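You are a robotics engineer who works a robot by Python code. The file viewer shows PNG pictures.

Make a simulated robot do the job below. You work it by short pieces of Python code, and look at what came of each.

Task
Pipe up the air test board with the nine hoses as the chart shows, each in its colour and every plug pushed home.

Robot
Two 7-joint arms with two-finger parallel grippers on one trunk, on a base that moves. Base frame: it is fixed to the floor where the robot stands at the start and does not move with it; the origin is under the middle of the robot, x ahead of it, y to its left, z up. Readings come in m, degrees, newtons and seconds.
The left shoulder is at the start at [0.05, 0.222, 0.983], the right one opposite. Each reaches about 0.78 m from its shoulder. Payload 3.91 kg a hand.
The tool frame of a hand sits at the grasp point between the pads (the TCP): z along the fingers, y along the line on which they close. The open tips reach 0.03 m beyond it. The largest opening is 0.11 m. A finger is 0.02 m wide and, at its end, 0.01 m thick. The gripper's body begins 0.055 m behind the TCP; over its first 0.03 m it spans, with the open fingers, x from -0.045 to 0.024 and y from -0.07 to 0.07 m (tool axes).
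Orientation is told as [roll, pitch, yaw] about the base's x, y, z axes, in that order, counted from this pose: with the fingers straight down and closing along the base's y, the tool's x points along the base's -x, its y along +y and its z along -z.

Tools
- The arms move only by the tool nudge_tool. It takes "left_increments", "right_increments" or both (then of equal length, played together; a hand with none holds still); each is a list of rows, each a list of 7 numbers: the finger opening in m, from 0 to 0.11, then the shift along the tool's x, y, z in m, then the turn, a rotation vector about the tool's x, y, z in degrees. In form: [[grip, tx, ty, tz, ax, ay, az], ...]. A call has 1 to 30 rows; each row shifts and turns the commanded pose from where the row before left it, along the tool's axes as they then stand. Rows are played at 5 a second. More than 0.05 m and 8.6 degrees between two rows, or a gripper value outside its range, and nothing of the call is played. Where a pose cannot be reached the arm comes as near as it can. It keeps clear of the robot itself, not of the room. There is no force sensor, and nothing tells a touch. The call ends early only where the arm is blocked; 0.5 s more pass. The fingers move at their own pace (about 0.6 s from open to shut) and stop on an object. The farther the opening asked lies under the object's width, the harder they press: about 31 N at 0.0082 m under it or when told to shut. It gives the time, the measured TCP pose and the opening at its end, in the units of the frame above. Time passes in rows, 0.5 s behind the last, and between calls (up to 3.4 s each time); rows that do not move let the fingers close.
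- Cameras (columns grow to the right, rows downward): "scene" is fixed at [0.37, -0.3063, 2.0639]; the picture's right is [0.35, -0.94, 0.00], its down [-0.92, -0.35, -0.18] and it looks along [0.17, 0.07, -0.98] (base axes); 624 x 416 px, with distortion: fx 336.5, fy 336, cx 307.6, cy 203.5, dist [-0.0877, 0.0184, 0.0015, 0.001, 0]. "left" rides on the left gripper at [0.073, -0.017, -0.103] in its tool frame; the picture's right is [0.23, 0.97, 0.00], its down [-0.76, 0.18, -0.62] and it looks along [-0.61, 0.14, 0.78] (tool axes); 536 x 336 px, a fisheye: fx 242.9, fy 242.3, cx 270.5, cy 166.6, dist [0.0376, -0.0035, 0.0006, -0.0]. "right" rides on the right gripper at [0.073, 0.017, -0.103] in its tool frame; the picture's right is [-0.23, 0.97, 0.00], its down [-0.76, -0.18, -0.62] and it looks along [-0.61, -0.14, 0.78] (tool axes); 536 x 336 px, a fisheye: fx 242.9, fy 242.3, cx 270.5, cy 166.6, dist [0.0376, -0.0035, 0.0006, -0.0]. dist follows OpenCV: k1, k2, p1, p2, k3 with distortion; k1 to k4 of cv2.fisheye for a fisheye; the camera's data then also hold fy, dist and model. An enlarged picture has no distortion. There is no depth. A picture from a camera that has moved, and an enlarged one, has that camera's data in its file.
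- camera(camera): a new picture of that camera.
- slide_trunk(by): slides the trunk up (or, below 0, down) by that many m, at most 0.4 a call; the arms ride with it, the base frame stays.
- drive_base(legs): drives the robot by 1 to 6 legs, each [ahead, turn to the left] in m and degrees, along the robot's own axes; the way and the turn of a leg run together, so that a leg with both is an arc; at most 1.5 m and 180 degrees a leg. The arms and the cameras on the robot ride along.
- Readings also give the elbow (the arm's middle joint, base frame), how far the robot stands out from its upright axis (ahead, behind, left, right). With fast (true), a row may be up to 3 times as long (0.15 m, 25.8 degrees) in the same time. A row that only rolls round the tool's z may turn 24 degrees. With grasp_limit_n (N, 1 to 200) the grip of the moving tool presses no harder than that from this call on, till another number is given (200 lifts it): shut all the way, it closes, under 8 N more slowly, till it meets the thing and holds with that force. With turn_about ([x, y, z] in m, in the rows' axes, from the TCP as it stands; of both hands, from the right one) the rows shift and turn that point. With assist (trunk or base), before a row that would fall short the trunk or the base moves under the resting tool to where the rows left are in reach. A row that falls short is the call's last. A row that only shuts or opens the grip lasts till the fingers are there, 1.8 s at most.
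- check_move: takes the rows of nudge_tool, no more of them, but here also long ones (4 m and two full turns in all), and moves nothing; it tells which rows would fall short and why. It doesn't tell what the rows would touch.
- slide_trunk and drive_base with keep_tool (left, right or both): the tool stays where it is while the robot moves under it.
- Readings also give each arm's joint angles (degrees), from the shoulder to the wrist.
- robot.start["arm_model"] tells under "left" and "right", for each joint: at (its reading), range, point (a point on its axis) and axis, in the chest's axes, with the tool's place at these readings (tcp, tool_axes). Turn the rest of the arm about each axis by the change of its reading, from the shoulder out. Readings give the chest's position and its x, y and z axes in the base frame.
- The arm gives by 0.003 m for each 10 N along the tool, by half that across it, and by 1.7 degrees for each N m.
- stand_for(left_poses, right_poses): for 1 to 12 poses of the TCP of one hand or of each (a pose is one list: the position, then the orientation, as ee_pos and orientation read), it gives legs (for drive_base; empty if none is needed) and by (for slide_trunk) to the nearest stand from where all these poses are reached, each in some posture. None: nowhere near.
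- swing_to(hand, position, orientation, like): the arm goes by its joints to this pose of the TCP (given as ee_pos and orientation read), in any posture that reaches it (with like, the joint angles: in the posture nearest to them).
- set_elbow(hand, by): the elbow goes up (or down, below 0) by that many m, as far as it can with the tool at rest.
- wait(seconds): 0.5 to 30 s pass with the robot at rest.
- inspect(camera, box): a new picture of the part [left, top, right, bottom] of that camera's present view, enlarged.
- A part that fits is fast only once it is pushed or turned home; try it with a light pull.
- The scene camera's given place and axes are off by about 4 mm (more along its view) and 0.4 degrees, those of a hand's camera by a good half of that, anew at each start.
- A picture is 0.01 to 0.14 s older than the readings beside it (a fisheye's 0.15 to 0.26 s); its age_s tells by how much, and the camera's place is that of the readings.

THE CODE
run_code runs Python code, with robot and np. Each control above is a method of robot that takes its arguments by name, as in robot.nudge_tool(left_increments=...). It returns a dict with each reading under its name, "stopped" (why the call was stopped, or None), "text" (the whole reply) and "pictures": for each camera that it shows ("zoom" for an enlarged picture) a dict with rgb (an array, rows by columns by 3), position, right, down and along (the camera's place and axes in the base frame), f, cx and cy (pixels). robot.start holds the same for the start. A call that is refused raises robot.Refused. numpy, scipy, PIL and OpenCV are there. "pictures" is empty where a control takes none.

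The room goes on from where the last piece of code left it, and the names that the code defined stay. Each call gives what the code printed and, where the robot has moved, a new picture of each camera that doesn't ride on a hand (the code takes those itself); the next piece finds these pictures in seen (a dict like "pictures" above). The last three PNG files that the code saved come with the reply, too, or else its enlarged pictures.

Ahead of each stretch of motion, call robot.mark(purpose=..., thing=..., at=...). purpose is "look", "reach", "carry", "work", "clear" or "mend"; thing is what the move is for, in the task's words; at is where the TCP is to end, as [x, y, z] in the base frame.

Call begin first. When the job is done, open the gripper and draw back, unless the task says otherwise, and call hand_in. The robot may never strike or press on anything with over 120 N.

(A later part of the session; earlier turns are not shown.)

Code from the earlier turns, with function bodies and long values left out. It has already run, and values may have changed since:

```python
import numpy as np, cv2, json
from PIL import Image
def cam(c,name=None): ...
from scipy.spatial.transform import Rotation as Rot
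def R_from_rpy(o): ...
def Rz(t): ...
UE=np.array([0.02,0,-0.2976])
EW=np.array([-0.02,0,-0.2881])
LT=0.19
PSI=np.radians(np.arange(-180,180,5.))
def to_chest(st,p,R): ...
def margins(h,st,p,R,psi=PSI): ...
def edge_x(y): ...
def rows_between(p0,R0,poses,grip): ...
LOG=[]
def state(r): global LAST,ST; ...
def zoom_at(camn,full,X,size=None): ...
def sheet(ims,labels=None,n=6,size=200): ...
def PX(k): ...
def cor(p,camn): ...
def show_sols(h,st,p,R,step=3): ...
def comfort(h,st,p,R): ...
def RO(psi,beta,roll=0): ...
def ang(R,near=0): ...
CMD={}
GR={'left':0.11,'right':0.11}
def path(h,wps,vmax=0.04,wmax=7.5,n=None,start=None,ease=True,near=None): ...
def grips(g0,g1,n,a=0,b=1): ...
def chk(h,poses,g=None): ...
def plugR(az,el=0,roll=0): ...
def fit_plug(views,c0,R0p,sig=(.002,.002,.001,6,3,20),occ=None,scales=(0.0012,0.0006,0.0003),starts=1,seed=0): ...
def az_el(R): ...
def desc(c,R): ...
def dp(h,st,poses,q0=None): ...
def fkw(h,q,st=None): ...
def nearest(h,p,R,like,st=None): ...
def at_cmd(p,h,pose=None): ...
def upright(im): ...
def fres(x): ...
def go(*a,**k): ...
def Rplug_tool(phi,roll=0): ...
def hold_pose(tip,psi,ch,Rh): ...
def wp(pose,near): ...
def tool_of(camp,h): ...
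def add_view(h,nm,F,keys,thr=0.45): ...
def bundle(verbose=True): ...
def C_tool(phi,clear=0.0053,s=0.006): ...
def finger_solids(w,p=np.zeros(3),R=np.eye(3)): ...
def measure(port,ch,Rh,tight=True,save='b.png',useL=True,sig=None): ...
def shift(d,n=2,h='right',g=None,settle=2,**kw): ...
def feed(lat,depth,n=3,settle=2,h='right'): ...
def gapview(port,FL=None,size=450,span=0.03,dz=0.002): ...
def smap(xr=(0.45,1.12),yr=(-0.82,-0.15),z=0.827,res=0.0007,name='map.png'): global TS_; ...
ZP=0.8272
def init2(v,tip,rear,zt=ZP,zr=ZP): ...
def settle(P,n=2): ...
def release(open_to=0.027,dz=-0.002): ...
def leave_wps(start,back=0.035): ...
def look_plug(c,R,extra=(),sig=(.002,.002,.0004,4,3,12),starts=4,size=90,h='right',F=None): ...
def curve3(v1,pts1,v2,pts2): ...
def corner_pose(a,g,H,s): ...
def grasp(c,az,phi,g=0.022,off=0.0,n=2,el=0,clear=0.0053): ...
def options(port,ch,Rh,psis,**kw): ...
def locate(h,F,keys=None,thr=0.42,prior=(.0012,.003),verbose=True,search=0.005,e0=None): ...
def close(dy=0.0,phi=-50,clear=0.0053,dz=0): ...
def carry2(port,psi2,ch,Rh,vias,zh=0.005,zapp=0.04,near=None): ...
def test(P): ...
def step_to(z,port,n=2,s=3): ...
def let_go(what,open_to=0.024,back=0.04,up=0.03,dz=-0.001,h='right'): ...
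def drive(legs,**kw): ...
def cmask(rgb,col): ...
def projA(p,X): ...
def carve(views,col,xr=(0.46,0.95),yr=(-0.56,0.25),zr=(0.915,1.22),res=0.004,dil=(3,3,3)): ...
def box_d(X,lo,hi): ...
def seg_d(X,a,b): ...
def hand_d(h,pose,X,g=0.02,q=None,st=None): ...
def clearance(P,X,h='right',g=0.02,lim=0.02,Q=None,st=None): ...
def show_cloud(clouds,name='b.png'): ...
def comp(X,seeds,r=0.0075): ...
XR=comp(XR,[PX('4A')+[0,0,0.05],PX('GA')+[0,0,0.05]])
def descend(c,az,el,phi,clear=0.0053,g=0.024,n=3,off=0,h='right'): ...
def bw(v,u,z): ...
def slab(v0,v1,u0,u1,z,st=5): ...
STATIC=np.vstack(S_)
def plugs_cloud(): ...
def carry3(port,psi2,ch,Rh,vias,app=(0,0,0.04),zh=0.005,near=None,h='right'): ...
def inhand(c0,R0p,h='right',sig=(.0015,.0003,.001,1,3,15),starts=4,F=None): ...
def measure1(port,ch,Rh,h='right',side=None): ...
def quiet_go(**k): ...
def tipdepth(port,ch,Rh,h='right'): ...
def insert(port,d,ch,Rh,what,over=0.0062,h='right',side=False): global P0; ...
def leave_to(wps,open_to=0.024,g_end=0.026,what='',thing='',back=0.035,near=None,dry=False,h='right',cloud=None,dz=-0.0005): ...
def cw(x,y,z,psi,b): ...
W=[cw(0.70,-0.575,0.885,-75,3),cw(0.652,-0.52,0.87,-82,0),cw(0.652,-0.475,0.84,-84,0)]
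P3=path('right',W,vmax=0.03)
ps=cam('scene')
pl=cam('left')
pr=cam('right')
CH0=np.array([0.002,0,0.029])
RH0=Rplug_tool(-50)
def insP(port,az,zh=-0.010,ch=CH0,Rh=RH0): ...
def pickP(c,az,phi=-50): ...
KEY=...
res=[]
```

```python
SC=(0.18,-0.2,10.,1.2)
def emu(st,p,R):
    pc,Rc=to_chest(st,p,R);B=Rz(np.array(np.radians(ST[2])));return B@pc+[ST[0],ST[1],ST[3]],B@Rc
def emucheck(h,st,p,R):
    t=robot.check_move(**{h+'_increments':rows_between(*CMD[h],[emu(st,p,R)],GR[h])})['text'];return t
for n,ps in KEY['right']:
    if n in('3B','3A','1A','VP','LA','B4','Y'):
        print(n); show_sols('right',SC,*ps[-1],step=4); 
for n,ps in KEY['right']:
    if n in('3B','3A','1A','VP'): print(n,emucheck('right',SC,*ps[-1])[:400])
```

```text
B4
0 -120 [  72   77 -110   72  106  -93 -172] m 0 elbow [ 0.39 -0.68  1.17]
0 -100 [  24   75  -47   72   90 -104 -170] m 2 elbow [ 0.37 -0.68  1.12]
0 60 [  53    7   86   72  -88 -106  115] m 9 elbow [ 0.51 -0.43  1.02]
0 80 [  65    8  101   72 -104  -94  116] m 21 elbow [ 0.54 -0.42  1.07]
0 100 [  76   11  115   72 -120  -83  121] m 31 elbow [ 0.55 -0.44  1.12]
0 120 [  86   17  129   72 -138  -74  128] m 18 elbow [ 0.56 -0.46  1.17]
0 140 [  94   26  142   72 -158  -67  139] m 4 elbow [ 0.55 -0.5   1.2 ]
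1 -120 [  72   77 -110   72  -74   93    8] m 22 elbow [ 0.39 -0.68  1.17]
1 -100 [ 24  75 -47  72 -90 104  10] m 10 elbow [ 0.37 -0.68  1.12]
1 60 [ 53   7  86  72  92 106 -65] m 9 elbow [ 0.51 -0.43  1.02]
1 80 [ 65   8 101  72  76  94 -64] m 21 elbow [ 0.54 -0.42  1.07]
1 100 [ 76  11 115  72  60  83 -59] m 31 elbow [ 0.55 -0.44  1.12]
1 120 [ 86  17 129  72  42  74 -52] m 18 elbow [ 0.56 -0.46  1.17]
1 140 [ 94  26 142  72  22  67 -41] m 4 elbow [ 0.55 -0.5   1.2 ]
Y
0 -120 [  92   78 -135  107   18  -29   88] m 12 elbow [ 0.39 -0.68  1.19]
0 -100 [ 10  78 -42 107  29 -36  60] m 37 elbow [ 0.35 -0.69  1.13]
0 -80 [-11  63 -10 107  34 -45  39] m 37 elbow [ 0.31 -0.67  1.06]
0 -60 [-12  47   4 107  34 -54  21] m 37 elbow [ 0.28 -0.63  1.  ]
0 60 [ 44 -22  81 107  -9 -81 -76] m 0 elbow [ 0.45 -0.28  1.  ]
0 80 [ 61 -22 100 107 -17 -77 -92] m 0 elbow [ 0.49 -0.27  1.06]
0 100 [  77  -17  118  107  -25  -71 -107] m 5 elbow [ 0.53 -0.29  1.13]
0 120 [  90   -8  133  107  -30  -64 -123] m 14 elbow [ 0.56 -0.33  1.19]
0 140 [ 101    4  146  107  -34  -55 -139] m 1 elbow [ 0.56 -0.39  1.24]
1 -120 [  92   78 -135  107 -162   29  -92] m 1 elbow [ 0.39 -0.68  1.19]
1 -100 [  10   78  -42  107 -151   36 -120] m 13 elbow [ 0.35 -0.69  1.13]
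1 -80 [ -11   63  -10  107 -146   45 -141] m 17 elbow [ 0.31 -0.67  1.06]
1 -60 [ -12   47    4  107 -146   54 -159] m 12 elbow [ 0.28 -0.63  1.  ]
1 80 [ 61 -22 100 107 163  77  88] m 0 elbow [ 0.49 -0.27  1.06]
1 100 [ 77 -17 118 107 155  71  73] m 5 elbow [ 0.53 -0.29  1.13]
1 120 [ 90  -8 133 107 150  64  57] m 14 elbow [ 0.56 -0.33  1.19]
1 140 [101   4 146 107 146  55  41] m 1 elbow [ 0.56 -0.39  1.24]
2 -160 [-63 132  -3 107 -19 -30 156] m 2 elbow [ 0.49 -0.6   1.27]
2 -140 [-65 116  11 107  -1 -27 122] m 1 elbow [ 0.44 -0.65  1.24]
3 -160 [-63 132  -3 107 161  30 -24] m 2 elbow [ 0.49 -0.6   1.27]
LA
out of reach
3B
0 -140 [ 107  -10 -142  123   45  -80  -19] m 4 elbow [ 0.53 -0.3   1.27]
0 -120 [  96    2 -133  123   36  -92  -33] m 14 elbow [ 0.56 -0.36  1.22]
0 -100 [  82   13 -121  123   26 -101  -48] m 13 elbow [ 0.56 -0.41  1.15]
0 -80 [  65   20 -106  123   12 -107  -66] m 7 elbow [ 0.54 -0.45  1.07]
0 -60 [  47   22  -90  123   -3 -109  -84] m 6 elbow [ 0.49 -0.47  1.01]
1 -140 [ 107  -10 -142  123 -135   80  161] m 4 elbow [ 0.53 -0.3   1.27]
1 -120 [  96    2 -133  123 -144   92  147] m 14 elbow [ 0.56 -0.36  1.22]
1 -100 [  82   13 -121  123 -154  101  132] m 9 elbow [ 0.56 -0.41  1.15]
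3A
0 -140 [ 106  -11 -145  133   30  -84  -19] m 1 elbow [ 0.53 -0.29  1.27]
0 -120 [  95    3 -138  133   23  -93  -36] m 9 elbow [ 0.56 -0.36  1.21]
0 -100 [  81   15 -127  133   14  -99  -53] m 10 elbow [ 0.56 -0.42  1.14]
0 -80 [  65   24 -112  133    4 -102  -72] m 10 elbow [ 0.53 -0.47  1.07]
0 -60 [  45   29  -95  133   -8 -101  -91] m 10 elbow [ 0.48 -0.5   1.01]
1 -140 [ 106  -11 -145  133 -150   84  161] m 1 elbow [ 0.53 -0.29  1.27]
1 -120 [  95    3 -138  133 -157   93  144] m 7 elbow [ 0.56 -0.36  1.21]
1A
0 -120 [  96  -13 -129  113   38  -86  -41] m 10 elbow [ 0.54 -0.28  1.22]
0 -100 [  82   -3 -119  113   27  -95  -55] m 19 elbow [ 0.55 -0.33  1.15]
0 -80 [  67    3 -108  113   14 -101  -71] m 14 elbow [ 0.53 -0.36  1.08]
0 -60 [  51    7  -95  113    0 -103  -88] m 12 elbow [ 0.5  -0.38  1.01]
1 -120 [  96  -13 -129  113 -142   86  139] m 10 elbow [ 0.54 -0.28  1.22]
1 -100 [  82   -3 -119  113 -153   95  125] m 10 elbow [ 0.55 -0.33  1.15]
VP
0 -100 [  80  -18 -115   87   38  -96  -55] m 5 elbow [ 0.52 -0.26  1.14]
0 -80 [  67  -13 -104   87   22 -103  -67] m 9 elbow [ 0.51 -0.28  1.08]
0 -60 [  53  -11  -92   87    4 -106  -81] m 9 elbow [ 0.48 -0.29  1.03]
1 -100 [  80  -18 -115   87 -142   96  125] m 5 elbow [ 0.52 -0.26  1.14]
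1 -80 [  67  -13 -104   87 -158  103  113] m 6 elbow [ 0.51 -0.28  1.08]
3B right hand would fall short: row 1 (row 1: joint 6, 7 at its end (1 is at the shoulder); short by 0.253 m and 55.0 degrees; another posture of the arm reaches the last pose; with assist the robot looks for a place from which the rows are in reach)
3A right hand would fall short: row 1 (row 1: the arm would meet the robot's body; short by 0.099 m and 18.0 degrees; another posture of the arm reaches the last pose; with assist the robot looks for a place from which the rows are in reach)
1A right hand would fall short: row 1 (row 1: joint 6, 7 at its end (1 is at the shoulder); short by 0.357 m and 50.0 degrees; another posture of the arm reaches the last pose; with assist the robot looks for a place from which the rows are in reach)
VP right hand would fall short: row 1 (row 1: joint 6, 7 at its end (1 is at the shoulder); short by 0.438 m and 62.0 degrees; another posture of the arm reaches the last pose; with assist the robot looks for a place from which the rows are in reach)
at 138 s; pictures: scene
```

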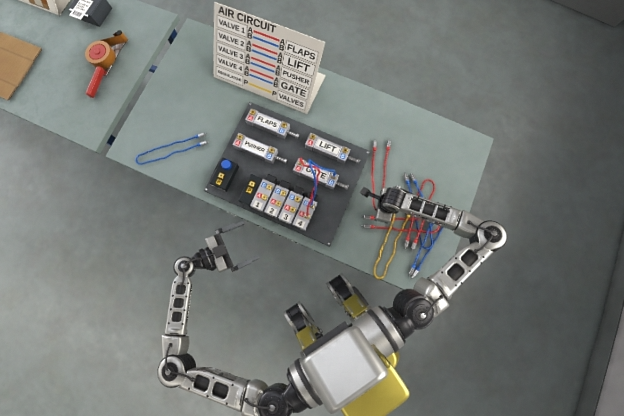

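```python
K2={'right':[('R1',[pickP((.905,-.388),12)]),('B3',[pickP((.818,-.543),35)]),('B4',[pickP((.486,-.685),165)]),('LA80',[insP('LA',80)]),('LA90',[insP('LA',90)]),('LB',[insP('LB',75)])],
    'left':[('2A0',[insP('2A',0)]),('2A-20',[insP('2A',-20)]),('2B-45',[insP('2B',-45)]),('2B-55',[insP('2B',-55)])]}
for adv in (0,0.04,0.08,0.11):
  for dh in (0,-10):
    for cz in (1.121,1.2):
        st=(ST[0]+adv*np.cos(np.radians(ST[2])),ST[1]+adv*np.sin(np.radians(ST[2])),ST[2]+dh,cz); o={n:max(comfort(h,st,*p) for p in ps) for h in K2 for n,ps in K2[h]}
        print(np.round(st,3),'edge %.3f'%(edge_x(st[1])-st[0]),' '.join('%s:%d'%kv for kv in o.items()))
FL=cam('left'); ims=[]
for k in ('GB','4B','GA','4A'):
    rec=[l for l in LOG if l['right_gripper_width']<0.016 and np.linalg.norm(np.array(l['right_ee_pos'])-PX(k)-[0,0,0.03])<0.035]
    a=ang(R_from_rpy(rec[-1]['right_orientation']),170); print(k,rec[-1]['time'],a.round(1),np.round(rec[-1]['right_joint angles']))
    z=zoom_at('left',at_cmd(FL,'left'),PX(k)+[0,0,0.014],40); v=at_cmd(z,'left')
    ims.append(upright(z['rgb']))
    z=zoom_at('scene',cor(ps,'scene'),PX(k)+[0,0,0.014],30) if isinstance(ps,dict) else zoom_at('scene',cor(cam('scene'),'scene'),PX(k)+[0,0,0.014],30); ims.append(z['rgb'])
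Image.fromarray(sheet(ims,None,4,300)).save('a.png')
```

```text
[ 0.158 -0.53  54.2    1.121] edge 0.270 R1:130 B3:215 B4:200 LA80:180 LA90:210 LB:180 2A0:80 2A-20:85 2B-45:145 2B-55:0
[ 0.158 -0.53  54.2    1.2  ] edge 0.270 R1:185 B3:195 B4:210 LA80:275 LA90:280 LB:180 2A0:95 2A-20:110 2B-45:0 2B-55:0
[ 0.158 -0.53  44.2    1.121] edge 0.270 R1:95 B3:175 B4:205 LA80:280 LA90:0 LB:110 2A0:70 2A-20:70 2B-45:100 2B-55:180
[ 0.158 -0.53  44.2    1.2  ] edge 0.270 R1:210 B3:155 B4:165 LA80:280 LA90:0 LB:195 2A0:85 2A-20:90 2B-45:170 2B-55:0
[ 0.182 -0.498 54.2    1.121] edge 0.248 R1:150 B3:215 B4:175 LA80:155 LA90:165 LB:170 2A0:75 2A-20:75 2B-45:105 2B-55:145
[ 0.182 -0.498 54.2    1.2  ] edge 0.248 R1:170 B3:205 B4:200 LA80:225 LA90:275 LB:170 2A0:90 2A-20:95 2B-45:145 2B-55:0
[ 0.182 -0.498 44.2    1.121] edge 0.248 R1:75 B3:180 B4:205 LA80:115 LA90:215 LB:100 2A0:65 2A-20:65 2B-45:85 2B-55:90
[ 0.182 -0.498 44.2    1.2  ] edge 0.248 R1:125 B3:180 B4:165 LA80:275 LA90:280 LB:130 2A0:80 2A-20:85 2B-45:145 2B-55:165
[ 0.205 -0.465 54.2    1.121] edge 0.226 R1:130 B3:215 B4:155 LA80:110 LA90:155 LB:180 2A0:75 2A-20:70 2B-45:90 2B-55:100
[ 0.205 -0.465 54.2    1.2  ] edge 0.226 R1:150 B3:215 B4:185 LA80:170 LA90:205 LB:210 2A0:85 2A-20:90 2B-45:145 2B-55:145
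[ 0.205 -0.465 44.2    1.121] edge 0.226 R1:65 B3:195 B4:200 LA80:80 LA90:115 LB:105 2A0:65 2A-20:65 2B-45:75 2B-55:80
[ 0.205 -0.465 44.2    1.2  ] edge 0.226 R1:95 B3:195 B4:215 LA80:145 LA90:275 LB:105 2A0:80 2A-20:80 2B-45:100 2B-55:115
[ 0.223 -0.441 54.2    1.121] edge 0.210 R1:135 B3:210 B4:145 LA80:115 LA90:170 LB:170 2A0:75 2A-20:70 2B-45:85 2B-55:90
[ 0.223 -0.441 54.2    1.2  ] edge 0.210 R1:115 B3:245 B4:175 LA80:135 LA90:180 LB:210 2A0:85 2A-20:80 2B-45:105 2B-55:145
[ 0.223 -0.441 44.2    1.121] edge 0.210 R1:75 B3:215 B4:185 LA80:70 LA90:85 LB:115 2A0:65 2A-20:65 2B-45:75 2B-55:75
[ 0.223 -0.441 44.2    1.2  ] edge 0.210 R1:90 B3:195 B4:200 LA80:110 LA90:160 LB:100 2A0:75 2A-20:75 2B-45:95 2B-55:100
GB 45.0 [168.  -48.4  -0.2] [ 104.   41. -124.  125.   60. -106.  -29.]
4B 124.0 [295.8 -51.    0.6] [ 102.   67. -122.  109.  126.  -23.  131.]
GA 61.0 [189.7 -50.7  -0.3] [ 105.   28. -125.  110.   52.  -91.  -48.]
4A 102.7 [167.6 -48.5  -0.6] [ 114.   -2. -126.  120.   94.  -96.   -2.]
at 138 s; pictures: a.png
```

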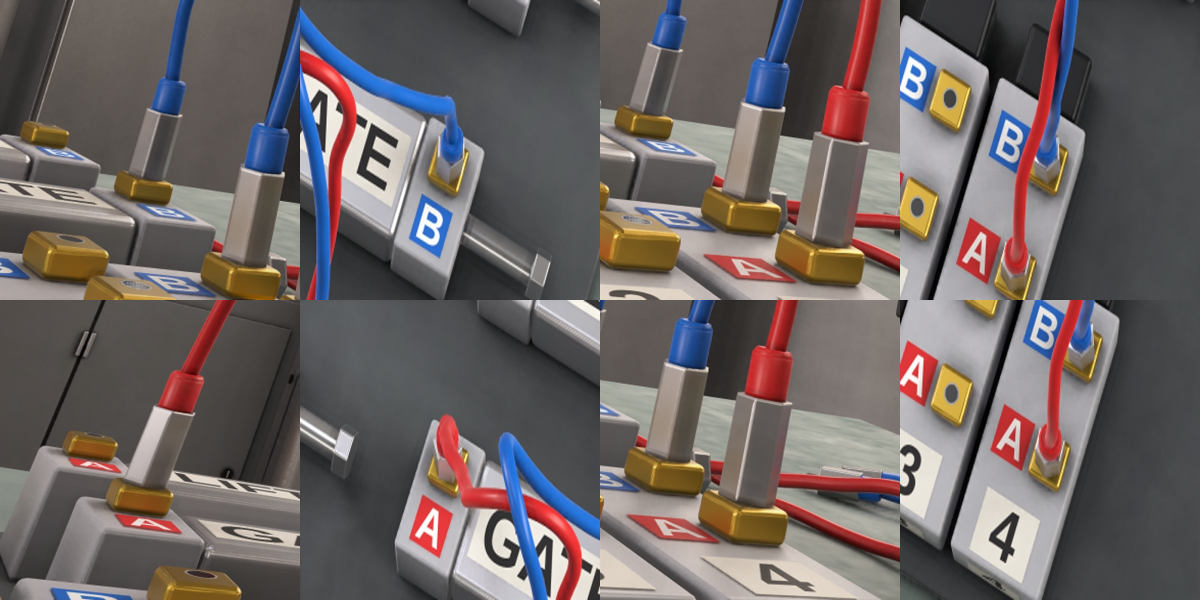

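```python
SB=(ST[0]+0.07*np.cos(np.radians(ST[2])),ST[1]+0.07*np.sin(np.radians(ST[2])),ST[2],1.2)
def cwp(x,y,z,psi,b,ch=CH0): return (np.array([x,y,z])-RO(psi,b)@ch,psi,b)
def showQ(h,Q,st,idx=None):
    for i in (idx or np.linspace(0,len(Q)-1,6).round().astype(int)): print('   ',i,Q[i].round().astype(int),'elb',fkw(h,Q[i],st)[2][3].round(2))
for nm,c,az,port,azi in (('R1',(.905,-.388),12,'LA',80),('B3',(.818,-.543),35,'LB',75),('B4',(.486,-.685),165,'LB',75)):
  for sgn in (-1,1):
    psi2=azi+180*sgn; p0=pickP(c,az)
    w=[cwp(c[0]-0.03,c[1],0.9,az,35),cwp(0.75,-0.45,1.1,(az+psi2)/2,-10),cwp(0.68,-0.42,1.28,psi2,-50),cwp(0.5,-0.3,1.28,psi2,-50),cwp(0.75,-0.2,1.25,psi2,-50),wp(insP(port,azi,0.1),psi2),wp(insP(port,azi),psi2)]
    P=path('right',w,start=p0,near=az); cost,Q,mn=dp('right',SB,P); print(nm,psi2,len(P),int(cost),round(mn))
    if Q is not None and cost<5000: showQ('right',Q,SB)
show_sols('left',SB,*insP('2A',-20)); print(); show_sols('left',SB,*insP('2B',-50))
```

```text
R1 -100 45 887 1
    0 [ -65  125   11   95 -144   36  -56] elb [ 0.7  -0.57  1.26]
    9 [ -4 120  -6 104 -63  74 -87] elb [ 0.64 -0.69  1.35]
    18 [ 63 108 -30 108 -50  85 -29] elb [ 0.6  -0.78  1.25]
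    26 [106  58 -36 139 -75 100  60] elb [ 0.7  -0.58  1.26]
    35 [ 77  60 -44  94 -98  75   3] elb [ 0.71 -0.58  1.18]
    44 [  35   47  -32   76 -109   44  -23] elb [ 0.66 -0.58  1.04]
R1 260 61 45752 2
B3 -105 48 1673 1
    0 [  96  118 -132  116 -146   27 -128] elb [ 0.56 -0.82  1.17]
    9 [  15  113  -19  113  -75   78 -100] elb [ 0.63 -0.73  1.31]
    19 [ 38 117 -21 103 -40  81 -48] elb [ 0.59 -0.77  1.31]
    28 [ 41 132  15 139 -44  51  28] elb [ 0.52 -0.79  1.37]
    38 [-11 146  -4 102   1  22 -46] elb [ 0.59 -0.61  1.44]
    47 [ -61  110   18   97   76    5 -161] elb [ 0.69 -0.64  1.23]
B3 255 58 1264 5
    0 [ 18 108 -78 116 -19 -22 129] elb [ 0.63 -0.75  1.27]
    11 [  7 128 -27 112 -53  58 137] elb [ 0.6  -0.71  1.38]
    23 [ 16 126  -1 123 -75  80  81] elb [ 0.59 -0.73  1.37]
    34 [ 82 108 -30 125 -60  80   9] elb [ 0.59 -0.79  1.23]
    46 [  72   48  -22  102 -111   98   13] elb [ 0.7  -0.53  1.16]
    57 [   0   45    9   97 -114   55  -27] elb [ 0.59 -0.67  0.99]
B4 -105 64 111132 0
B4 255 45 1755 1
    0 [  35  118 -115  123  -51   40   25] elb [ 0.58 -0.78  1.3 ]
    9 [ 23 129 -37 128 -58  68  53] elb [ 0.57 -0.75  1.37]
    18 [ 50 125 -23 122 -60  67  10] elb [ 0.55 -0.8   1.32]
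    26 [ 29 133  29 139 -49  50  40] elb [ 0.53 -0.76  1.39]
    35 [-11 146  -4 102   1  22 -46] elb [ 0.58 -0.61  1.44]
    44 [ -61  110   18   97   76    5 -161] elb [ 0.69 -0.64  1.23]
0 60 [ 50  23 -67  91  70 -46 158] m 13 elbow [ 0.1  -0.07  1.02]
0 75 [ 61  26 -82  91  77 -36 163] m 8 elbow [ 0.1  -0.04  1.07]
0 90 [ 72  26 -98  91  84 -25 167] m 5 elbow [ 0.11 -0.02  1.11]
0 105 [  83   23 -114   91   94  -14  167] m 4 elbow [ 0.13 -0.02  1.16]
0 120 [  93   17 -128   91  129   -4  143] m 19 elbow [ 0.16 -0.03  1.2 ]
0 135 [ 101   10 -140   91 -105   -8   26] m 6 elbow [ 0.19 -0.04  1.24]
1 60 [  50   23  -67   91 -110   46  -22] m 46 elbow [ 0.1  -0.07  1.02]
1 75 [  61   26  -82   91 -103   36  -17] m 48 elbow [ 0.1  -0.04  1.07]
1 90 [ 72  26 -98  91 -96  25 -13] m 48 elbow [ 0.11 -0.02  1.11]
1 105 [  83   23 -114   91  -86   14  -13] m 33 elbow [ 0.13 -0.02  1.16]
1 120 [  93   17 -128   91  -51    4  -37] m 19 elbow [ 0.16 -0.03  1.2 ]
1 135 [ 101   10 -140   91   75    8 -154] m 6 elbow [ 0.19 -0.04  1.24]

0 -15 [ 45 -20   0  49  36 -95  94] m 2 elbow [ 0.26 -0.19  1.02]
0 0 [ 46 -14 -13  49  50 -91  99] m 8 elbow [ 0.24 -0.17  1.02]
0 15 [ 48  -8 -26  49  63 -86 102] m 14 elbow [ 0.23 -0.15  1.02]
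0 30 [ 52  -3 -40  49  77 -80 105] m 19 elbow [ 0.21 -0.12  1.03]
0 45 [ 56   1 -53  49  90 -73 105] m 24 elbow [ 0.21 -0.1   1.04]
0 60 [ 62   4 -67  49 104 -67 105] m 27 elbow [ 0.2  -0.09  1.06]
0 75 [ 68   6 -82  49 119 -61 102] m 28 elbow [ 0.2  -0.07  1.09]
0 90 [ 74   6 -96  49 134 -56  98] m 28 elbow [ 0.21 -0.07  1.11]
0 105 [  80    4 -110   49  152  -52   91] m 12 elbow [ 0.22 -0.06  1.14]
1 -15 [  45  -20    0   49 -144   95  -86] m 2 elbow [ 0.26 -0.19  1.02]
1 0 [  46  -14  -13   49 -130   91  -81] m 8 elbow [ 0.24 -0.17  1.02]
1 15 [  48   -8  -26   49 -117   86  -78] m 14 elbow [ 0.23 -0.15  1.02]
1 30 [  52   -3  -40   49 -103   80  -75] m 19 elbow [ 0.21 -0.12  1.03]
1 45 [ 56   1 -53  49 -90  73 -75] m 24 elbow [ 0.21 -0.1   1.04]
1 60 [ 62   4 -67  49 -76  67 -75] m 27 elbow [ 0.2  -0.09  1.06]
1 75 [ 68   6 -82  49 -61  61 -78] m 28 elbow [ 0.2  -0.07  1.09]
1 90 [ 74   6 -96  49 -46  56 -82] m 28 elbow [ 0.21 -0.07  1.11]
1 105 [  80    4 -110   49  -28   52  -89] m 27 elbow [ 0.22 -0.06  1.14]
1 120 [  85    2 -124   49  -10   50  -96] m 22 elbow [ 0.23 -0.07  1.16]
1 135 [  90   -2 -138   49    9   50 -105] m 9 elbow [ 0.24 -0.08  1.18]
at 138 s; pictures: none, as the robot has not moved
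```

```python
for cz in (1.121,1.18):
 S_=(*ST[:3],cz)
 for nm,c,az,port,azi,sg in (('R1',(.905,-.388),12,'LA',80,(-1,1)),('B3',(.818,-.543),35,'LB',75,(-1,1)),('B4',(.486,-.685),165,'LB',75,(1,))):
  for sgn in sg:
    psi2=azi+180*sgn; p0=pickP(c,az)
    w=[cwp(c[0]-0.03,c[1],0.9,az,35),cwp(0.77,-0.44,1.08,(az+psi2)/2,-10),cwp(0.70,-0.40,1.22,psi2,-50),cwp(0.55,-0.24,1.25,psi2,-50),cwp(0.75,-0.2,1.22,psi2,-50),wp(insP(port,azi,0.1),psi2),wp(insP(port,azi),psi2)]
    P=path('right',w,start=p0,near=az); cost,Q,mn=dp('right',S_,P); print(cz,nm,psi2,len(P),int(cost),round(mn))
    if Q is not None and cost<2500: showQ('right',Q,S_)
show_sols('right',ST,*pickP((.905,-.388),12))
```

```text
1.121 R1 -100 43 668 8
    0 [ 104   64 -130   86 -125   51  -95] elb [ 0.66 -0.66  1.14]
    8 [ 134   63 -128   79  -78   95  -93] elb [ 0.65 -0.68  1.21]
    17 [106  78 -66  85 -68 103 -31] elb [ 0.64 -0.73  1.15]
    25 [113  62 -60 112 -84  88  30] elb [ 0.66 -0.66  1.19]
    34 [101  50 -71  67 -87  69  -8] elb [ 0.66 -0.58  1.17]
    42 [ 64  45 -58  60 -93  44 -25] elb [ 0.65 -0.57  1.03]
1.121 R1 260 59 64200 1
1.121 B3 -105 46 798 4
    0 [  30  110  -67  116 -138   24 -110] elb [ 0.58 -0.82  1.2 ]
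    9 [ -15  128    5   91  -57   77 -111] elb [ 0.6  -0.7   1.29]
    18 [-15 117  25  76 -41  89 -57] elb [ 0.61 -0.73  1.25]
    27 [  2 121  36 114 -62  60  22] elb [ 0.58 -0.76  1.28]
    36 [-36 131  45  77 -54  48  -6] elb [ 0.62 -0.64  1.28]
    45 [-62 114  33  88 -47  13 -34] elb [ 0.66 -0.68  1.17]
1.121 B3 255 56 20969 2
1.121 B4 255 43 845 1
    0 [  55  130 -102  131  -59   67   48] elb [ 0.48 -0.88  1.22]
    8 [ 14 130 -22 116 -46  78  54] elb [ 0.54 -0.78  1.3 ]
    17 [  6 117  14 102 -68  73  19] elb [ 0.58 -0.77  1.26]
    25 [  0 128  37 113 -60  55  26] elb [ 0.56 -0.74  1.31]
    34 [-36 127  41  80 -55  45  -8] elb [ 0.63 -0.65  1.27]
    42 [-62 114  33  88 -47  13 -34] elb [ 0.66 -0.68  1.17]
1.18 R1 -100 43 780 7
    0 [  75   64 -101   80 -136   52  -97] elb [ 0.66 -0.66  1.14]
    8 [ 99  70 -89  83 -93 100 -90] elb [ 0.66 -0.68  1.2 ]
    17 [ 57  77 -18  92 -76 102 -31] elb [ 0.64 -0.73  1.16]
    25 [ 79  56 -28 122 -97  98  31] elb [ 0.67 -0.62  1.17]
    34 [  79   48  -45   74 -103   73   -8] elb [ 0.66 -0.57  1.15]
    42 [  52   37  -39   53 -103   46  -34] elb [ 0.62 -0.56  1.04]
1.18 R1 260 59 52671 2
1.18 B3 -105 46 1041 15
    0 [ -41   54   33  111 -135   50 -156] elb [ 0.51 -0.84  1.04]
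    9 [ -25  113   19   94  -74   81 -104] elb [ 0.63 -0.72  1.28]
    18 [-10 118   9  83 -37  77 -63] elb [ 0.61 -0.74  1.32]
    27 [ 81  65 -31 123 -94  93  33] elb [ 0.66 -0.67  1.18]
    36 [  79   53  -42   84 -106   77    3] elb [ 0.66 -0.6   1.16]
    45 [ 30  62 -34  83 -98  38 -20] elb [ 0.63 -0.7   1.06]
1.18 B3 255 56 854 7
    0 [-16 110 -40 110  -5 -20 126] elb [ 0.62 -0.75  1.26]
    11 [-16 126  -4  94 -50  63 136] elb [ 0.6  -0.71  1.34]
    22 [-15 131  14 101 -73  75  84] elb [ 0.59 -0.69  1.37]
    33 [ 46 102 -17 116 -74  65   8] elb [ 0.59 -0.81  1.23]
    44 [  85   49  -44   91 -107   84   13] elb [ 0.66 -0.58  1.18]
    55 [ 30  62 -34  83 -98  38 -20] elb [ 0.63 -0.7   1.06]
1.18 B4 255 43 845 4
    0 [ 33 117 -99 125 -51  47  38] elb [ 0.55 -0.83  1.28]
    8 [  7 128 -26 119 -50  67  54] elb [ 0.56 -0.76  1.36]
    17 [ 10 120  -2 109 -69  60  20] elb [ 0.57 -0.77  1.33]
    25 [ 84  58 -34 123 -98  97  38] elb [ 0.67 -0.63  1.18]
    34 [  71   56  -38   86 -105   75    0] elb [ 0.66 -0.62  1.14]
    42 [ 34  65 -42  83 -95  34 -19] elb [ 0.63 -0.7   1.07]
0 -120 [ 103   61 -135   83   53  -46   89] m 12 elbow [ 0.66 -0.64  1.14]
0 -105 [  84   66 -106   83   47  -54   81] m 40 elbow [ 0.66 -0.66  1.1 ]
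0 -90 [ 60  66 -72  83  41 -61  72] m 54 elbow [ 0.65 -0.68  1.06]
0 -75 [ 41  61 -44  83  34 -67  63] m 47 elbow [ 0.64 -0.68  1.01]
0 75 [ 68 -14  83  83 -48 -53 -33] m 8 elbow [ 0.48 -0.37  1.01]
0 90 [ 78 -14  97  83 -54 -45 -41] m 9 elbow [ 0.49 -0.36  1.06]
0 105 [ 88 -12 111  83 -59 -37 -50] m 11 elbow [ 0.51 -0.36  1.1 ]
0 120 [ 96  -7 124  83 -62 -28 -59] m 15 elbow [ 0.52 -0.37  1.14]
0 135 [104  -1 136  83 -62 -19 -71] m 11 elbow [ 0.55 -0.39  1.18]
0 150 [110   7 147  83 -52 -10 -93] m 0 elbow [ 0.57 -0.42  1.21]
1 -120 [ 103   61 -135   83 -127   46  -91] m 12 elbow [ 0.66 -0.64  1.14]
1 -105 [  84   66 -106   83 -133   54  -99] m 31 elbow [ 0.66 -0.66  1.1 ]
1 -90 [  60   66  -72   83 -139   61 -108] m 24 elbow [ 0.65 -0.68  1.06]
1 -75 [  41   61  -44   83 -146   67 -117] m 17 elbow [ 0.64 -0.68  1.01]
1 75 [ 68 -14  83  83 132  53 147] m 8 elbow [ 0.48 -0.37  1.01]
1 90 [ 78 -14  97  83 126  45 139] m 9 elbow [ 0.49 -0.36  1.06]
1 105 [ 88 -12 111  83 121  37 130] m 11 elbow [ 0.51 -0.36  1.1 ]
1 120 [ 96  -7 124  83 118  28 121] m 15 elbow [ 0.52 -0.37  1.14]
1 135 [104  -1 136  83 118  19 109] m 11 elbow [ 0.55 -0.39  1.18]
1 150 [110   7 147  83 128  10  87] m 0 elbow [ 0.57 -0.42  1.21]
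2 -165 [-61 146  -2  83  62 -20 118] m 1 elbow [ 0.64 -0.54  1.22]
2 -150 [-62 136  10  83  61 -29 107] m 4 elbow [ 0.65 -0.58  1.21]
3 -165 [ -61  146   -2   83 -118   20  -62] m 1 elbow [ 0.64 -0.54  1.22]
3 -150 [ -62  136   10   83 -119   29  -73] m 4 elbow [ 0.65 -0.58  1.21]
at 138 s; pictures: none, as the robot has not moved
```

```python
for az in (80,90,100):
  for zh in (-0.01,0.1,0.3):
    Q,m=margins('right',ST,*insP('LA',az,zh)); 
    if Q is None: print(az,zh,'far');continue
    print('LA',az,zh,[(tuple(Q[0,i].round().astype(int).tolist())) for i in range(0,len(PSI),2) if m[0,i]>0 and Q[0,i,2]<0])
p0=pickP((.905,-.388),12)
A=[(CMD['right'][0]+[0,0,0.08],CMD['right'][1]),(p0[0]+[-0.02,0,0.08],RO(-30,25)),p0]
def poseof(w): return (w[0],RO(*w[1:]))
for psiH,psiL in ((-60,-92),(-70,-100)):
    W_=[cwp(.875,-.39,0.9,12,35),cwp(0.77,-0.44,1.08,-25,-10),cwp(0.70,-0.40,1.22,psiH,-50),cwp(0.57,-0.26,1.25,psiH,-50),cwp(0.75,-0.2,1.22,psiH-15,-50),wp(insP('LA',psiL+180,0.1),psiL),wp(insP('LA',psiL+180),psiL)]
    print(chk('right',A+[poseof(w) for w in W_])[:500])
    P=path('right',W_,start=p0,near=12); cost,Q,mn=dp('right',ST,P,[84,66,-106,83,47,-54,81]); print(cost,mn); showQ('right',Q,ST)
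```

```text
LA 80 -0.01 [(98, 45, -126, 60, 148, -22, 134), (92, 47, -113, 60, 131, -25, 144), (85, 48, -99, 60, 117, -30, 150), (77, 49, -85, 60, 105, -34, 154), (70, 48, -71, 60, 95, -39, 155), (64, 45, -58, 60, 87, -44, 155), (58, 42, -45, 60, 79, -49, 154), (54, 39, -34, 60, 71, -54, 153)]
LA 80 0.1 [(119, 41, -144, 63, 160, -28, 136), (114, 45, -133, 63, 144, -31, 145), (108, 48, -120, 63, 129, -34, 153), (101, 50, -106, 63, 117, -39, 157), (93, 50, -91, 63, 106, -44, 160), (85, 50, -77, 63, 97, -49, 162), (78, 48, -62, 63, 88, -54, 162), (72, 45, -49, 63, 80, -59, 161), (67, 41, -37, 63, 72, -65, 160), (63, 37, -27, 63, 64, -69, 158), (61, 32, -17, 63, 57, -74, 155), (60, 27, -7, 63, 49, -78, 152)]
LA 80 0.3 [(131, 30, -145, 39, 162, -57, 144), (128, 33, -134, 39, 150, -58, 147), (125, 35, -123, 39, 139, -60, 151), (121, 36, -111, 39, 129, -63, 153), (117, 37, -99, 39, 118, -65, 155), (113, 37, -88, 39, 108, -69, 157), (109, 37, -76, 39, 99, -72, 158), (106, 36, -64, 39, 89, -75, 158), (102, 34, -53, 39, 80, -79, 158), (99, 32, -42, 39, 70, -82, 157), (97, 29, -31, 39, 61, -85, 155), (95, 26, -21, 39, 52, -88, 153), (94, 23, -11, 39, 43, -90, 151), (94, 20, -1, 39, 33, -92, 149)]
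LA 90 -0.01 [(94, 42, -124, 48, 163, -35, 113), (89, 44, -111, 48, 149, -37, 119), (84, 45, -98, 48, 135, -40, 125), (78, 45, -85, 48, 123, -43, 129), (72, 44, -72, 48, 112, -46, 131), (67, 43, -60, 48, 102, -50, 133), (63, 40, -48, 48, 93, -55, 134), (60, 37, -36, 48, 84, -59, 133), (57, 34, -26, 48, 75, -63, 133)]
LA 90 0.1 [(110, 43, -130, 52, 158, -42, 124), (105, 45, -118, 52, 145, -44, 130), (99, 47, -105, 52, 133, -47, 135), (93, 47, -91, 52, 122, -51, 138), (87, 47, -78, 52, 111, -55, 141), (81, 45, -64, 52, 101, -59, 142), (76, 43, -52, 52, 92, -63, 143), (72, 40, -40, 52, 83, -68, 143), (68, 36, -29, 52, 75, -72, 142), (66, 33, -19, 52, 66, -76, 140), (65, 28, -9, 52, 58, -80, 138)]
LA 90 0.3 [(118, 24, -130, 12, 160, -76, 130), (117, 25, -120, 12, 150, -77, 131), (116, 26, -109, 12, 140, -77, 132), (115, 26, -99, 12, 130, -78, 133), (113, 26, -88, 12, 120, -79, 133), (112, 26, -78, 12, 110, -80, 134), (111, 25, -68, 12, 100, -81, 134), (110, 25, -57, 12, 90, -82, 134), (109, 24, -47, 12, 80, -83, 134), (109, 24, -37, 12, 70, -84, 134), (108, 23, -26, 12, 60, -85, 133), (108, 22, -16, 12, 50, -86, 133), (107, 21, -6, 12, 40, -87, 132)]
LA 100 -0.01 [(85, 36, -109, 29, 157, -54, 103), (82, 37, -97, 29, 146, -55, 106), (79, 37, -86, 29, 135, -57, 108), (76, 37, -74, 29, 124, -59, 110), (73, 36, -63, 29, 114, -61, 112), (71, 34, -52, 29, 104, -64, 113), (69, 33, -41, 29, 94, -66, 113), (67, 31, -30, 29, 84, -69, 113), (66, 28, -20, 29, 75, -71, 113), (65, 26, -10, 29, 65, -74, 112), (65, 23, 0, 29, 56, -76, 110)]
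LA 100 0.1 [(100, 39, -115, 35, 154, -59, 114), (97, 40, -103, 35, 143, -60, 117), (93, 40, -91, 35, 133, -62, 119), (89, 40, -79, 35, 122, -65, 121), (85, 39, -67, 35, 112, -68, 123), (82, 38, -55, 35, 102, -71, 124), (79, 36, -44, 35, 93, -74, 124), (77, 34, -33, 35, 83, -77, 124), (75, 31, -23, 35, 74, -80, 124), (74, 28, -13, 35, 64, -83, 122), (73, 25, -3, 35, 55, -85, 121)]
100 0.3 far
every row is in reach
431.9021526499094 8.87434051958806
    0 [  90   67 -110   86   50  -56   80] elb [ 0.66 -0.67  1.11]
    7 [ 129   65 -120   80   99  -97   76] elb [ 0.65 -0.68  1.2 ]
    15 [ 147   67 -127   67  141 -103  112] elb [ 0.63 -0.71  1.22]
    22 [ 144   57 -111   90  144  -72  149] elb [ 0.63 -0.67  1.26]
    30 [ 116   45 -111   51  137  -60  137] elb [ 0.65 -0.57  1.21]
    37 [ 84  46 -99  51 133 -37 129] elb [ 0.66 -0.56  1.09]
every row is in reach
478.0191888172236 9.348227032874718
    0 [  90   67 -110   86   50  -56   80] elb [ 0.66 -0.67  1.12]
    7 [ 129   65 -120   79  101  -98   76] elb [ 0.65 -0.68  1.2 ]
    15 [ 146   71 -121   71  135 -101  120] elb [ 0.63 -0.72  1.21]
    22 [ 152   61 -117   97  138  -67  160] elb [ 0.62 -0.7   1.26]
    30 [ 126   45 -126   61  139  -49  149] elb [ 0.64 -0.59  1.24]
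    37 [  92   47 -113   60  131  -25  144] elb [ 0.66 -0.56  1.12]
at 138 s; pictures: scene
```

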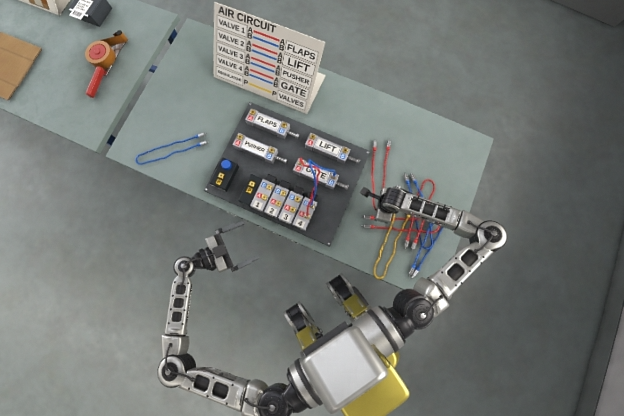

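```python
def test(P,h='right',g=None,show=True):
    cost,Q,mn=dp(h,ST,P,LAST[h+'_joint angles']); t=chk(h,P,g)
    if show: print(h,len(P),int(cost),round(mn),None if Q is None else Q[-1].round(),t[:260])
    return 'short' not in t
def scene_plug(c,az,el=0,sig=(.004,.004,.0003,8,2,20),starts=6):
    F=cor(cam('scene'),'scene'); z=cor(zoom_at('scene',F,np.asarray(c),48),'scene')
    c1,R1_,sc,vis=fit_plug([z],np.asarray(c,float),plugR(az,el),sig=sig,starts=starts,scales=(0.002,0.0012,0.0006)); print('scene',desc(c1,R1_),'sc %.3f'%sc); return c1,R1_,vis[0],z
cA,RA,vis,zA=scene_plug([0.905,-0.388,ZP],12); Image.fromarray(vis).save('a.png')
azA=az_el(RA)[0]; pg,Rg=pickP(cA,azA)
print(len(STATIC),STATIC.min(0),STATIC.max(0),hand_d('right',(pg,Rg),STATIC,0.024))
p,R=CMD['right']; Pr=[(p,R)]*2
P=path('right',[(p+[0.004,0,0.045],-82,0),(np.array([0.78,-0.44,0.945]),-35,20),(pg+[-0.008,-0.002,0.045],azA,40),(pg+[0,0,0.02],azA,40)],near=-84)
ok=test(Pr+P); clearance(P,np.vstack([STATIC,XR]),g=0.024)
if ok:
    robot.mark(purpose='clear',thing='bend of the red hose',at=P[2][0].tolist()); quiet_go(right=Pr,gr=0.02)
    robot.mark(purpose='reach',thing='red hose plug for LIFT A',at=P[-1][0].tolist()); go(right=settle(P),gr=0.024)
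    cA,RA,vis,v=look_plug(cA,RA); Image.fromarray(sheet(vis+[v['rgb']],None,2,400)).save('b.png')
```

```text
scene c [ 0.9003 -0.3884  0.8272] az 15.0 el -0.7 roll -7 sc 0.394
6548 [ 0.4693 -0.3799  0.82  ] [1.05  0.328 1.15 ] (np.float64(0.009033281626156459), 'finger', array([ 0.8673, -0.3681,  0.8325]))
right 20 2308 0 [ 47.  66. -51.  86.  39. -66.  63.] every row is in reach
  min 0.022 finger row 17/18 at [ 0.87 -0.36  0.83] | close: 
right t=142.7 cmd [ 0.8835 -0.393   0.8708] err mm [ 2.2 -0.1 -1.7] deg [-0.07 -0.33 -0.17] w 0.0234 q [ 100   66 -124   85   52  -50   80] elb [ 0.66 -0.67  1.13] chest 1.119
c [ 0.9016 -0.3847  0.8274] az 17.1 el 0.0 roll 1 sc 0.226
at 143 s; pictures: scene, a.png, b.png
```

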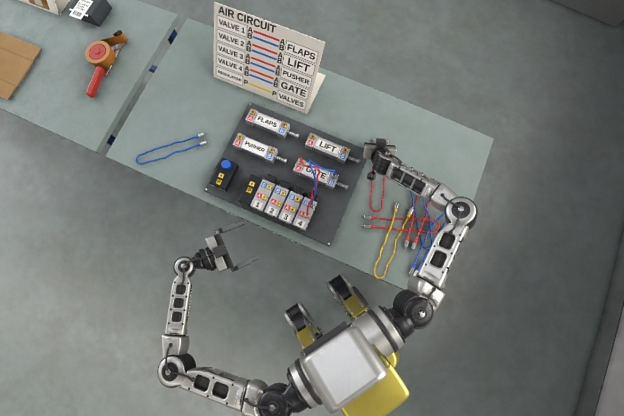

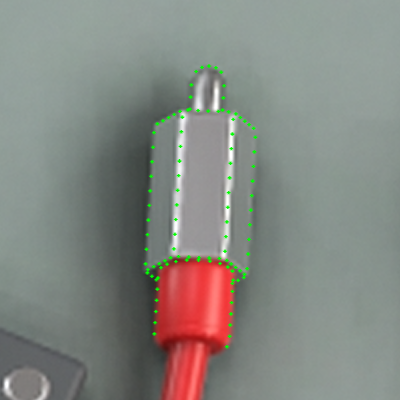

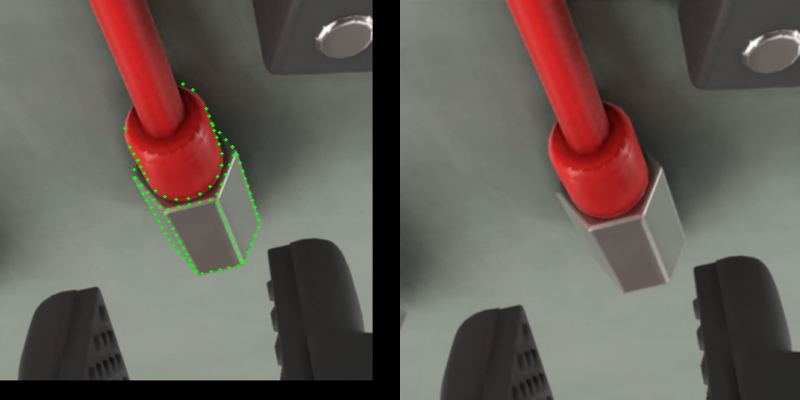

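```python
def close(dy=0.0,phi=-50,clear=0.0053,dz=0,h='right',c0=None,ds=0):
    p,R=CMD[h]; p=p+R[:,1]*dy+[0,0,dz]+R@Rplug_tool(phi)[:,0]*ds; go(**{h:[(p,R)]*3,'gr' if h=='right' else 'gl':[GR[h],0.0,0.0]},free=False)
    ch,Rh,vis,z=inhand(C_tool(phi,clear) if c0 is None else c0,Rplug_tool(phi),h=h,sig=(.0015,.0004,.001,1,3,20),starts=6); Image.fromarray(sheet([vis,z['rgb']],None,2,400)).save('a.png'); return ch,Rh
ct=descend(cA,az_el(RA)[0],0,-50,clear=0.0048)
```

```text
right t=143.8 cmd [ 0.8849 -0.3898  0.8515] err mm [ 2.   0.2 -0.5] deg [-0.19 -0.16  0.1 ] w 0.0234 q [  97   65 -124   83   51  -46   80] elb [ 0.66 -0.66  1.13] chest 1.119
c [ 0.9014 -0.3846  0.8272] az 17.7 el -0.2 roll 4 sc 0.226
in tool [ 2.4  0.1 29.7] above corner 4.6, ahead 5.8
at 144 s; pictures: scene, b.png
```

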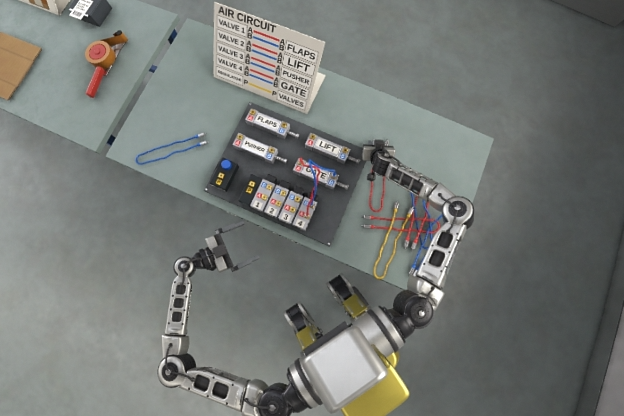

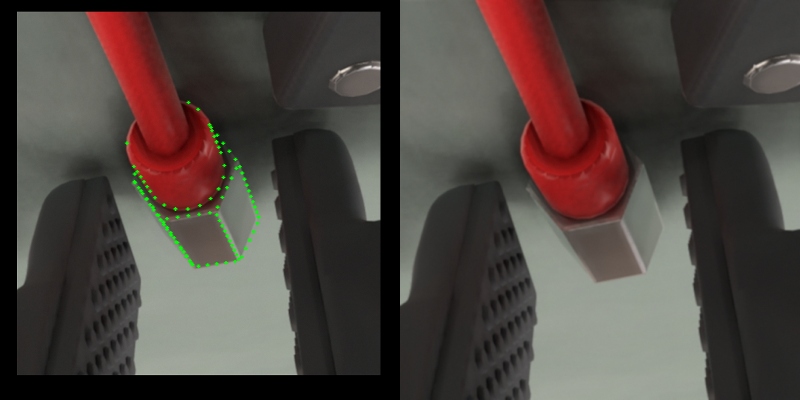

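```python
chR,RhR=close(dy=0.0,dz=-0.0005)
def jpath(h,p1,R1,like,n=None,vmax=0.04,wmax=7.5,start=None,q0=None):
    """poses along a joint-space line from the present posture to the posture nearest `like` at (p1,R1)"""
    q0=np.array(LAST[h+'_joint angles'] if q0 is None else q0,float); q1=nearest(h,p1,R1,like); p0,R0c=start or CMD[h]
    t=np.linspace(0,1,200); Fk=[fkw(h,q0+(q1-q0)*u)[:2] for u in t]
    d0=p0-Fk[0][0];d1=p1-Fk[-1][0];r0=Rot.from_matrix(R0c@Fk[0][1].T).as_rotvec();r1=Rot.from_matrix(R1@Fk[-1][1].T).as_rotvec()
    def at(u):
        p,R=fkw(h,q0+(q1-q0)*u)[:2]; return p+d0*(1-u)+d1*u,Rot.from_rotvec(r0*(1-u)+r1*u).as_matrix()@R
    c=np.r_[0,np.cumsum([max(np.linalg.norm(b[0]-a[0])/vmax,np.degrees(Rot.from_matrix(b[1]@a[1].T).magnitude())/wmax)+1e-9 for a,b in zip(Fk[:-1],Fk[1:])])]
    def prof(n):
        v=np.ones(n)
        if n>=4: v[0]=0.55;v[-1]=0.35;v[-2]=0.7
        return v
    m=1
    while prof(m).sum()<c[-1]: m+=1
    v=prof(max(m,n or 0)); P=[at(u) for u in np.interp(np.cumsum(v)/v.sum()*c[-1],c,t)]; P[-1]=(np.array(p1,float),R1); print(h,'jpath',len(P),q0.round(),'->',q1.round()); return P
c=CMD['right'][0]+CMD['right'][1]@chR
PR_=path('right',[cwp(c[0]-0.012,c[1]-0.008,0.89,15,36,chR),cwp(0.82,-0.43,1.06,-18,-5,chR),cwp(0.73,-0.42,1.26,-60,-50,chR)],near=17)
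test(PR_); clearance(PR_,np.vstack([STATIC,XR]),g=0.014)
pL=np.array([0.36,-0.08,1.08]);RL=RO(155,-85); show_sols('left',ST,pL,RL)
PL_=jpath('left',pL,RL,[77,46,-87,82,-70,40,-40]); test(PL_,'left'); print([p.round(2).tolist() for p,_ in PL_[::4]])
```

```text
right t=144.7 cmd [ 0.8849 -0.3898  0.851 ] err mm [1.9 0.1 0.1] deg [-0.12 -0.14  0.16] w 0.0141 q [  97   65 -124   83   51  -46   80] elb [ 0.66 -0.66  1.12] chest 1.119
right in hand c [ 2.43  0.05 29.33] phi -49.5 side 0.0 roll 0 tip [-14.3    0.07  43.62] sc 0.277
right 19 428 2 [ 155.   64. -128.   59.  149. -102.  122.] every row is in reach
  min 0.021 finger row 0/19 at [ 0.87 -0.37  0.83] | close: 
0 60 [ 51  49 -41 101 130 -48 124] m 33 elbow [-0.07 -0.1   1.  ]
0 75 [ 66  56 -62 101 149 -41 111] m 15 elbow [-0.08 -0.08  1.05]
0 105 [ 107   56 -116  101 -163  -38   74] m 0 elbow [-0.08 -0.08  1.16]
0 120 [ 122   49 -138  101 -142  -43   58] m 9 elbow [-0.06 -0.09  1.21]
1 60 [ 51  49 -41 101 -50  48 -56] m 42 elbow [-0.07 -0.1   1.  ]
1 75 [ 66  56 -62 101 -31  41 -69] m 42 elbow [-0.08 -0.08  1.05]
1 90 [ 86  59 -89 101  -8  37 -87] m 42 elbow [-0.09 -0.08  1.11]
1 105 [ 107   56 -116  101   17   38 -106] m 30 elbow [-0.08 -0.08  1.16]
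1 120 [ 122   49 -138  101   38   43 -122] m 9 elbow [-0.06 -0.09  1.21]
2 120 [ -58  131   42  101 -142  -43   58] m 7 elbow [-0.06 -0.09  1.21]
2 135 [ -49  140   26  101 -125  -52   47] m 6 elbow [-0.03 -0.1   1.26]
3 120 [ -58  131   42  101   38   43 -122] m 7 elbow [-0.06 -0.09  1.21]
3 135 [ -49  140   26  101   55   52 -133] m 6 elbow [-0.03 -0.1   1.26]
left jpath 26 [ 78.  46. -87.  82. -21.  61.  90.] -> [ 60.  54. -54. 101. -38.  43. -64.]
left 26 127 43 [ 86.  59. -89. 101.  -8.  37. -87.] every row is in reach
[[0.37, -0.09, 0.99], [0.37, -0.09, 1.0], [0.37, -0.09, 1.01], [0.37, -0.09, 1.03], [0.37, -0.09, 1.04], [0.37, -0.08, 1.06], [0.36, -0.08, 1.08]]
at 145 s; pictures: scene, a.png
```

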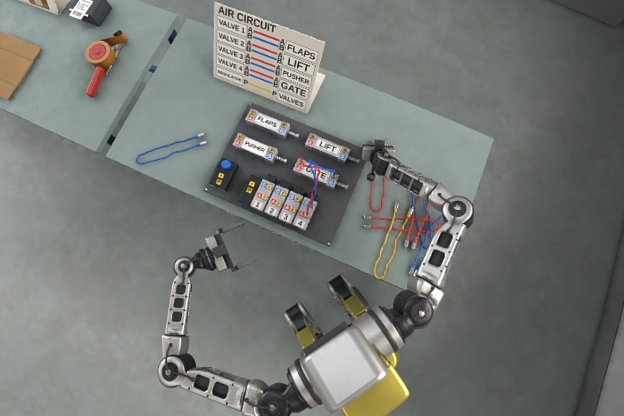

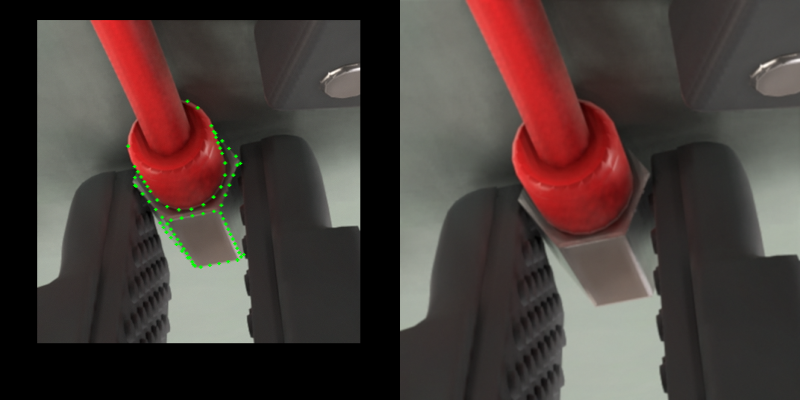

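```python
PR_=path('right',[cwp(c[0]-0.012,c[1]-0.008,0.89,15,36,chR),cwp(0.82,-0.43,1.06,-18,-5,chR),cwp(0.73,-0.42,1.26,-60,-50,chR)],near=17,n=26)
robot.mark(purpose='carry',thing='red hose for LIFT A and valve 2 A',at=PR_[-1][0].tolist())
go(right=settle(PR_),left=settle(PL_),gl=grips(0.11,0.06,26)+[0.06]*2)
def views(name='b.png'):
    global FLv,FRv,FSv
    FLv=at_cmd(cam('left'),'left');FRv=at_cmd(cam('right'),'right');FSv=cor(cam('scene'),'scene')
    Image.fromarray(np.hstack([FLv['rgb'],FRv['rgb']])).save(name)
views(); Image.fromarray(cv2.resize(FSv['rgb'][100:320,230:500],None,fx=3.5,fy=3.5,interpolation=cv2.INTER_CUBIC)).save('a.png')
```

```text
right t=150.4 cmd [ 0.742  -0.4408  1.277 ] err mm [ 0.6 -0.2  0.8] deg [0.21 0.05 0.32] w 0.0141 q [ 148   66 -116   58  144 -104  124] elb [ 0.63 -0.71  1.23] chest 1.121
left t=150.4 cmd [ 0.36 -0.08  1.08] err mm [1.2 1.3 0.3] deg [-0.22 -0.12  0.01] w 0.0600 q [ 52  49 -43 101 -48  47 -58] elb [-0.07 -0.09  1.01] chest 1.121
at 151 s; pictures: scene, b.png, a.png
```

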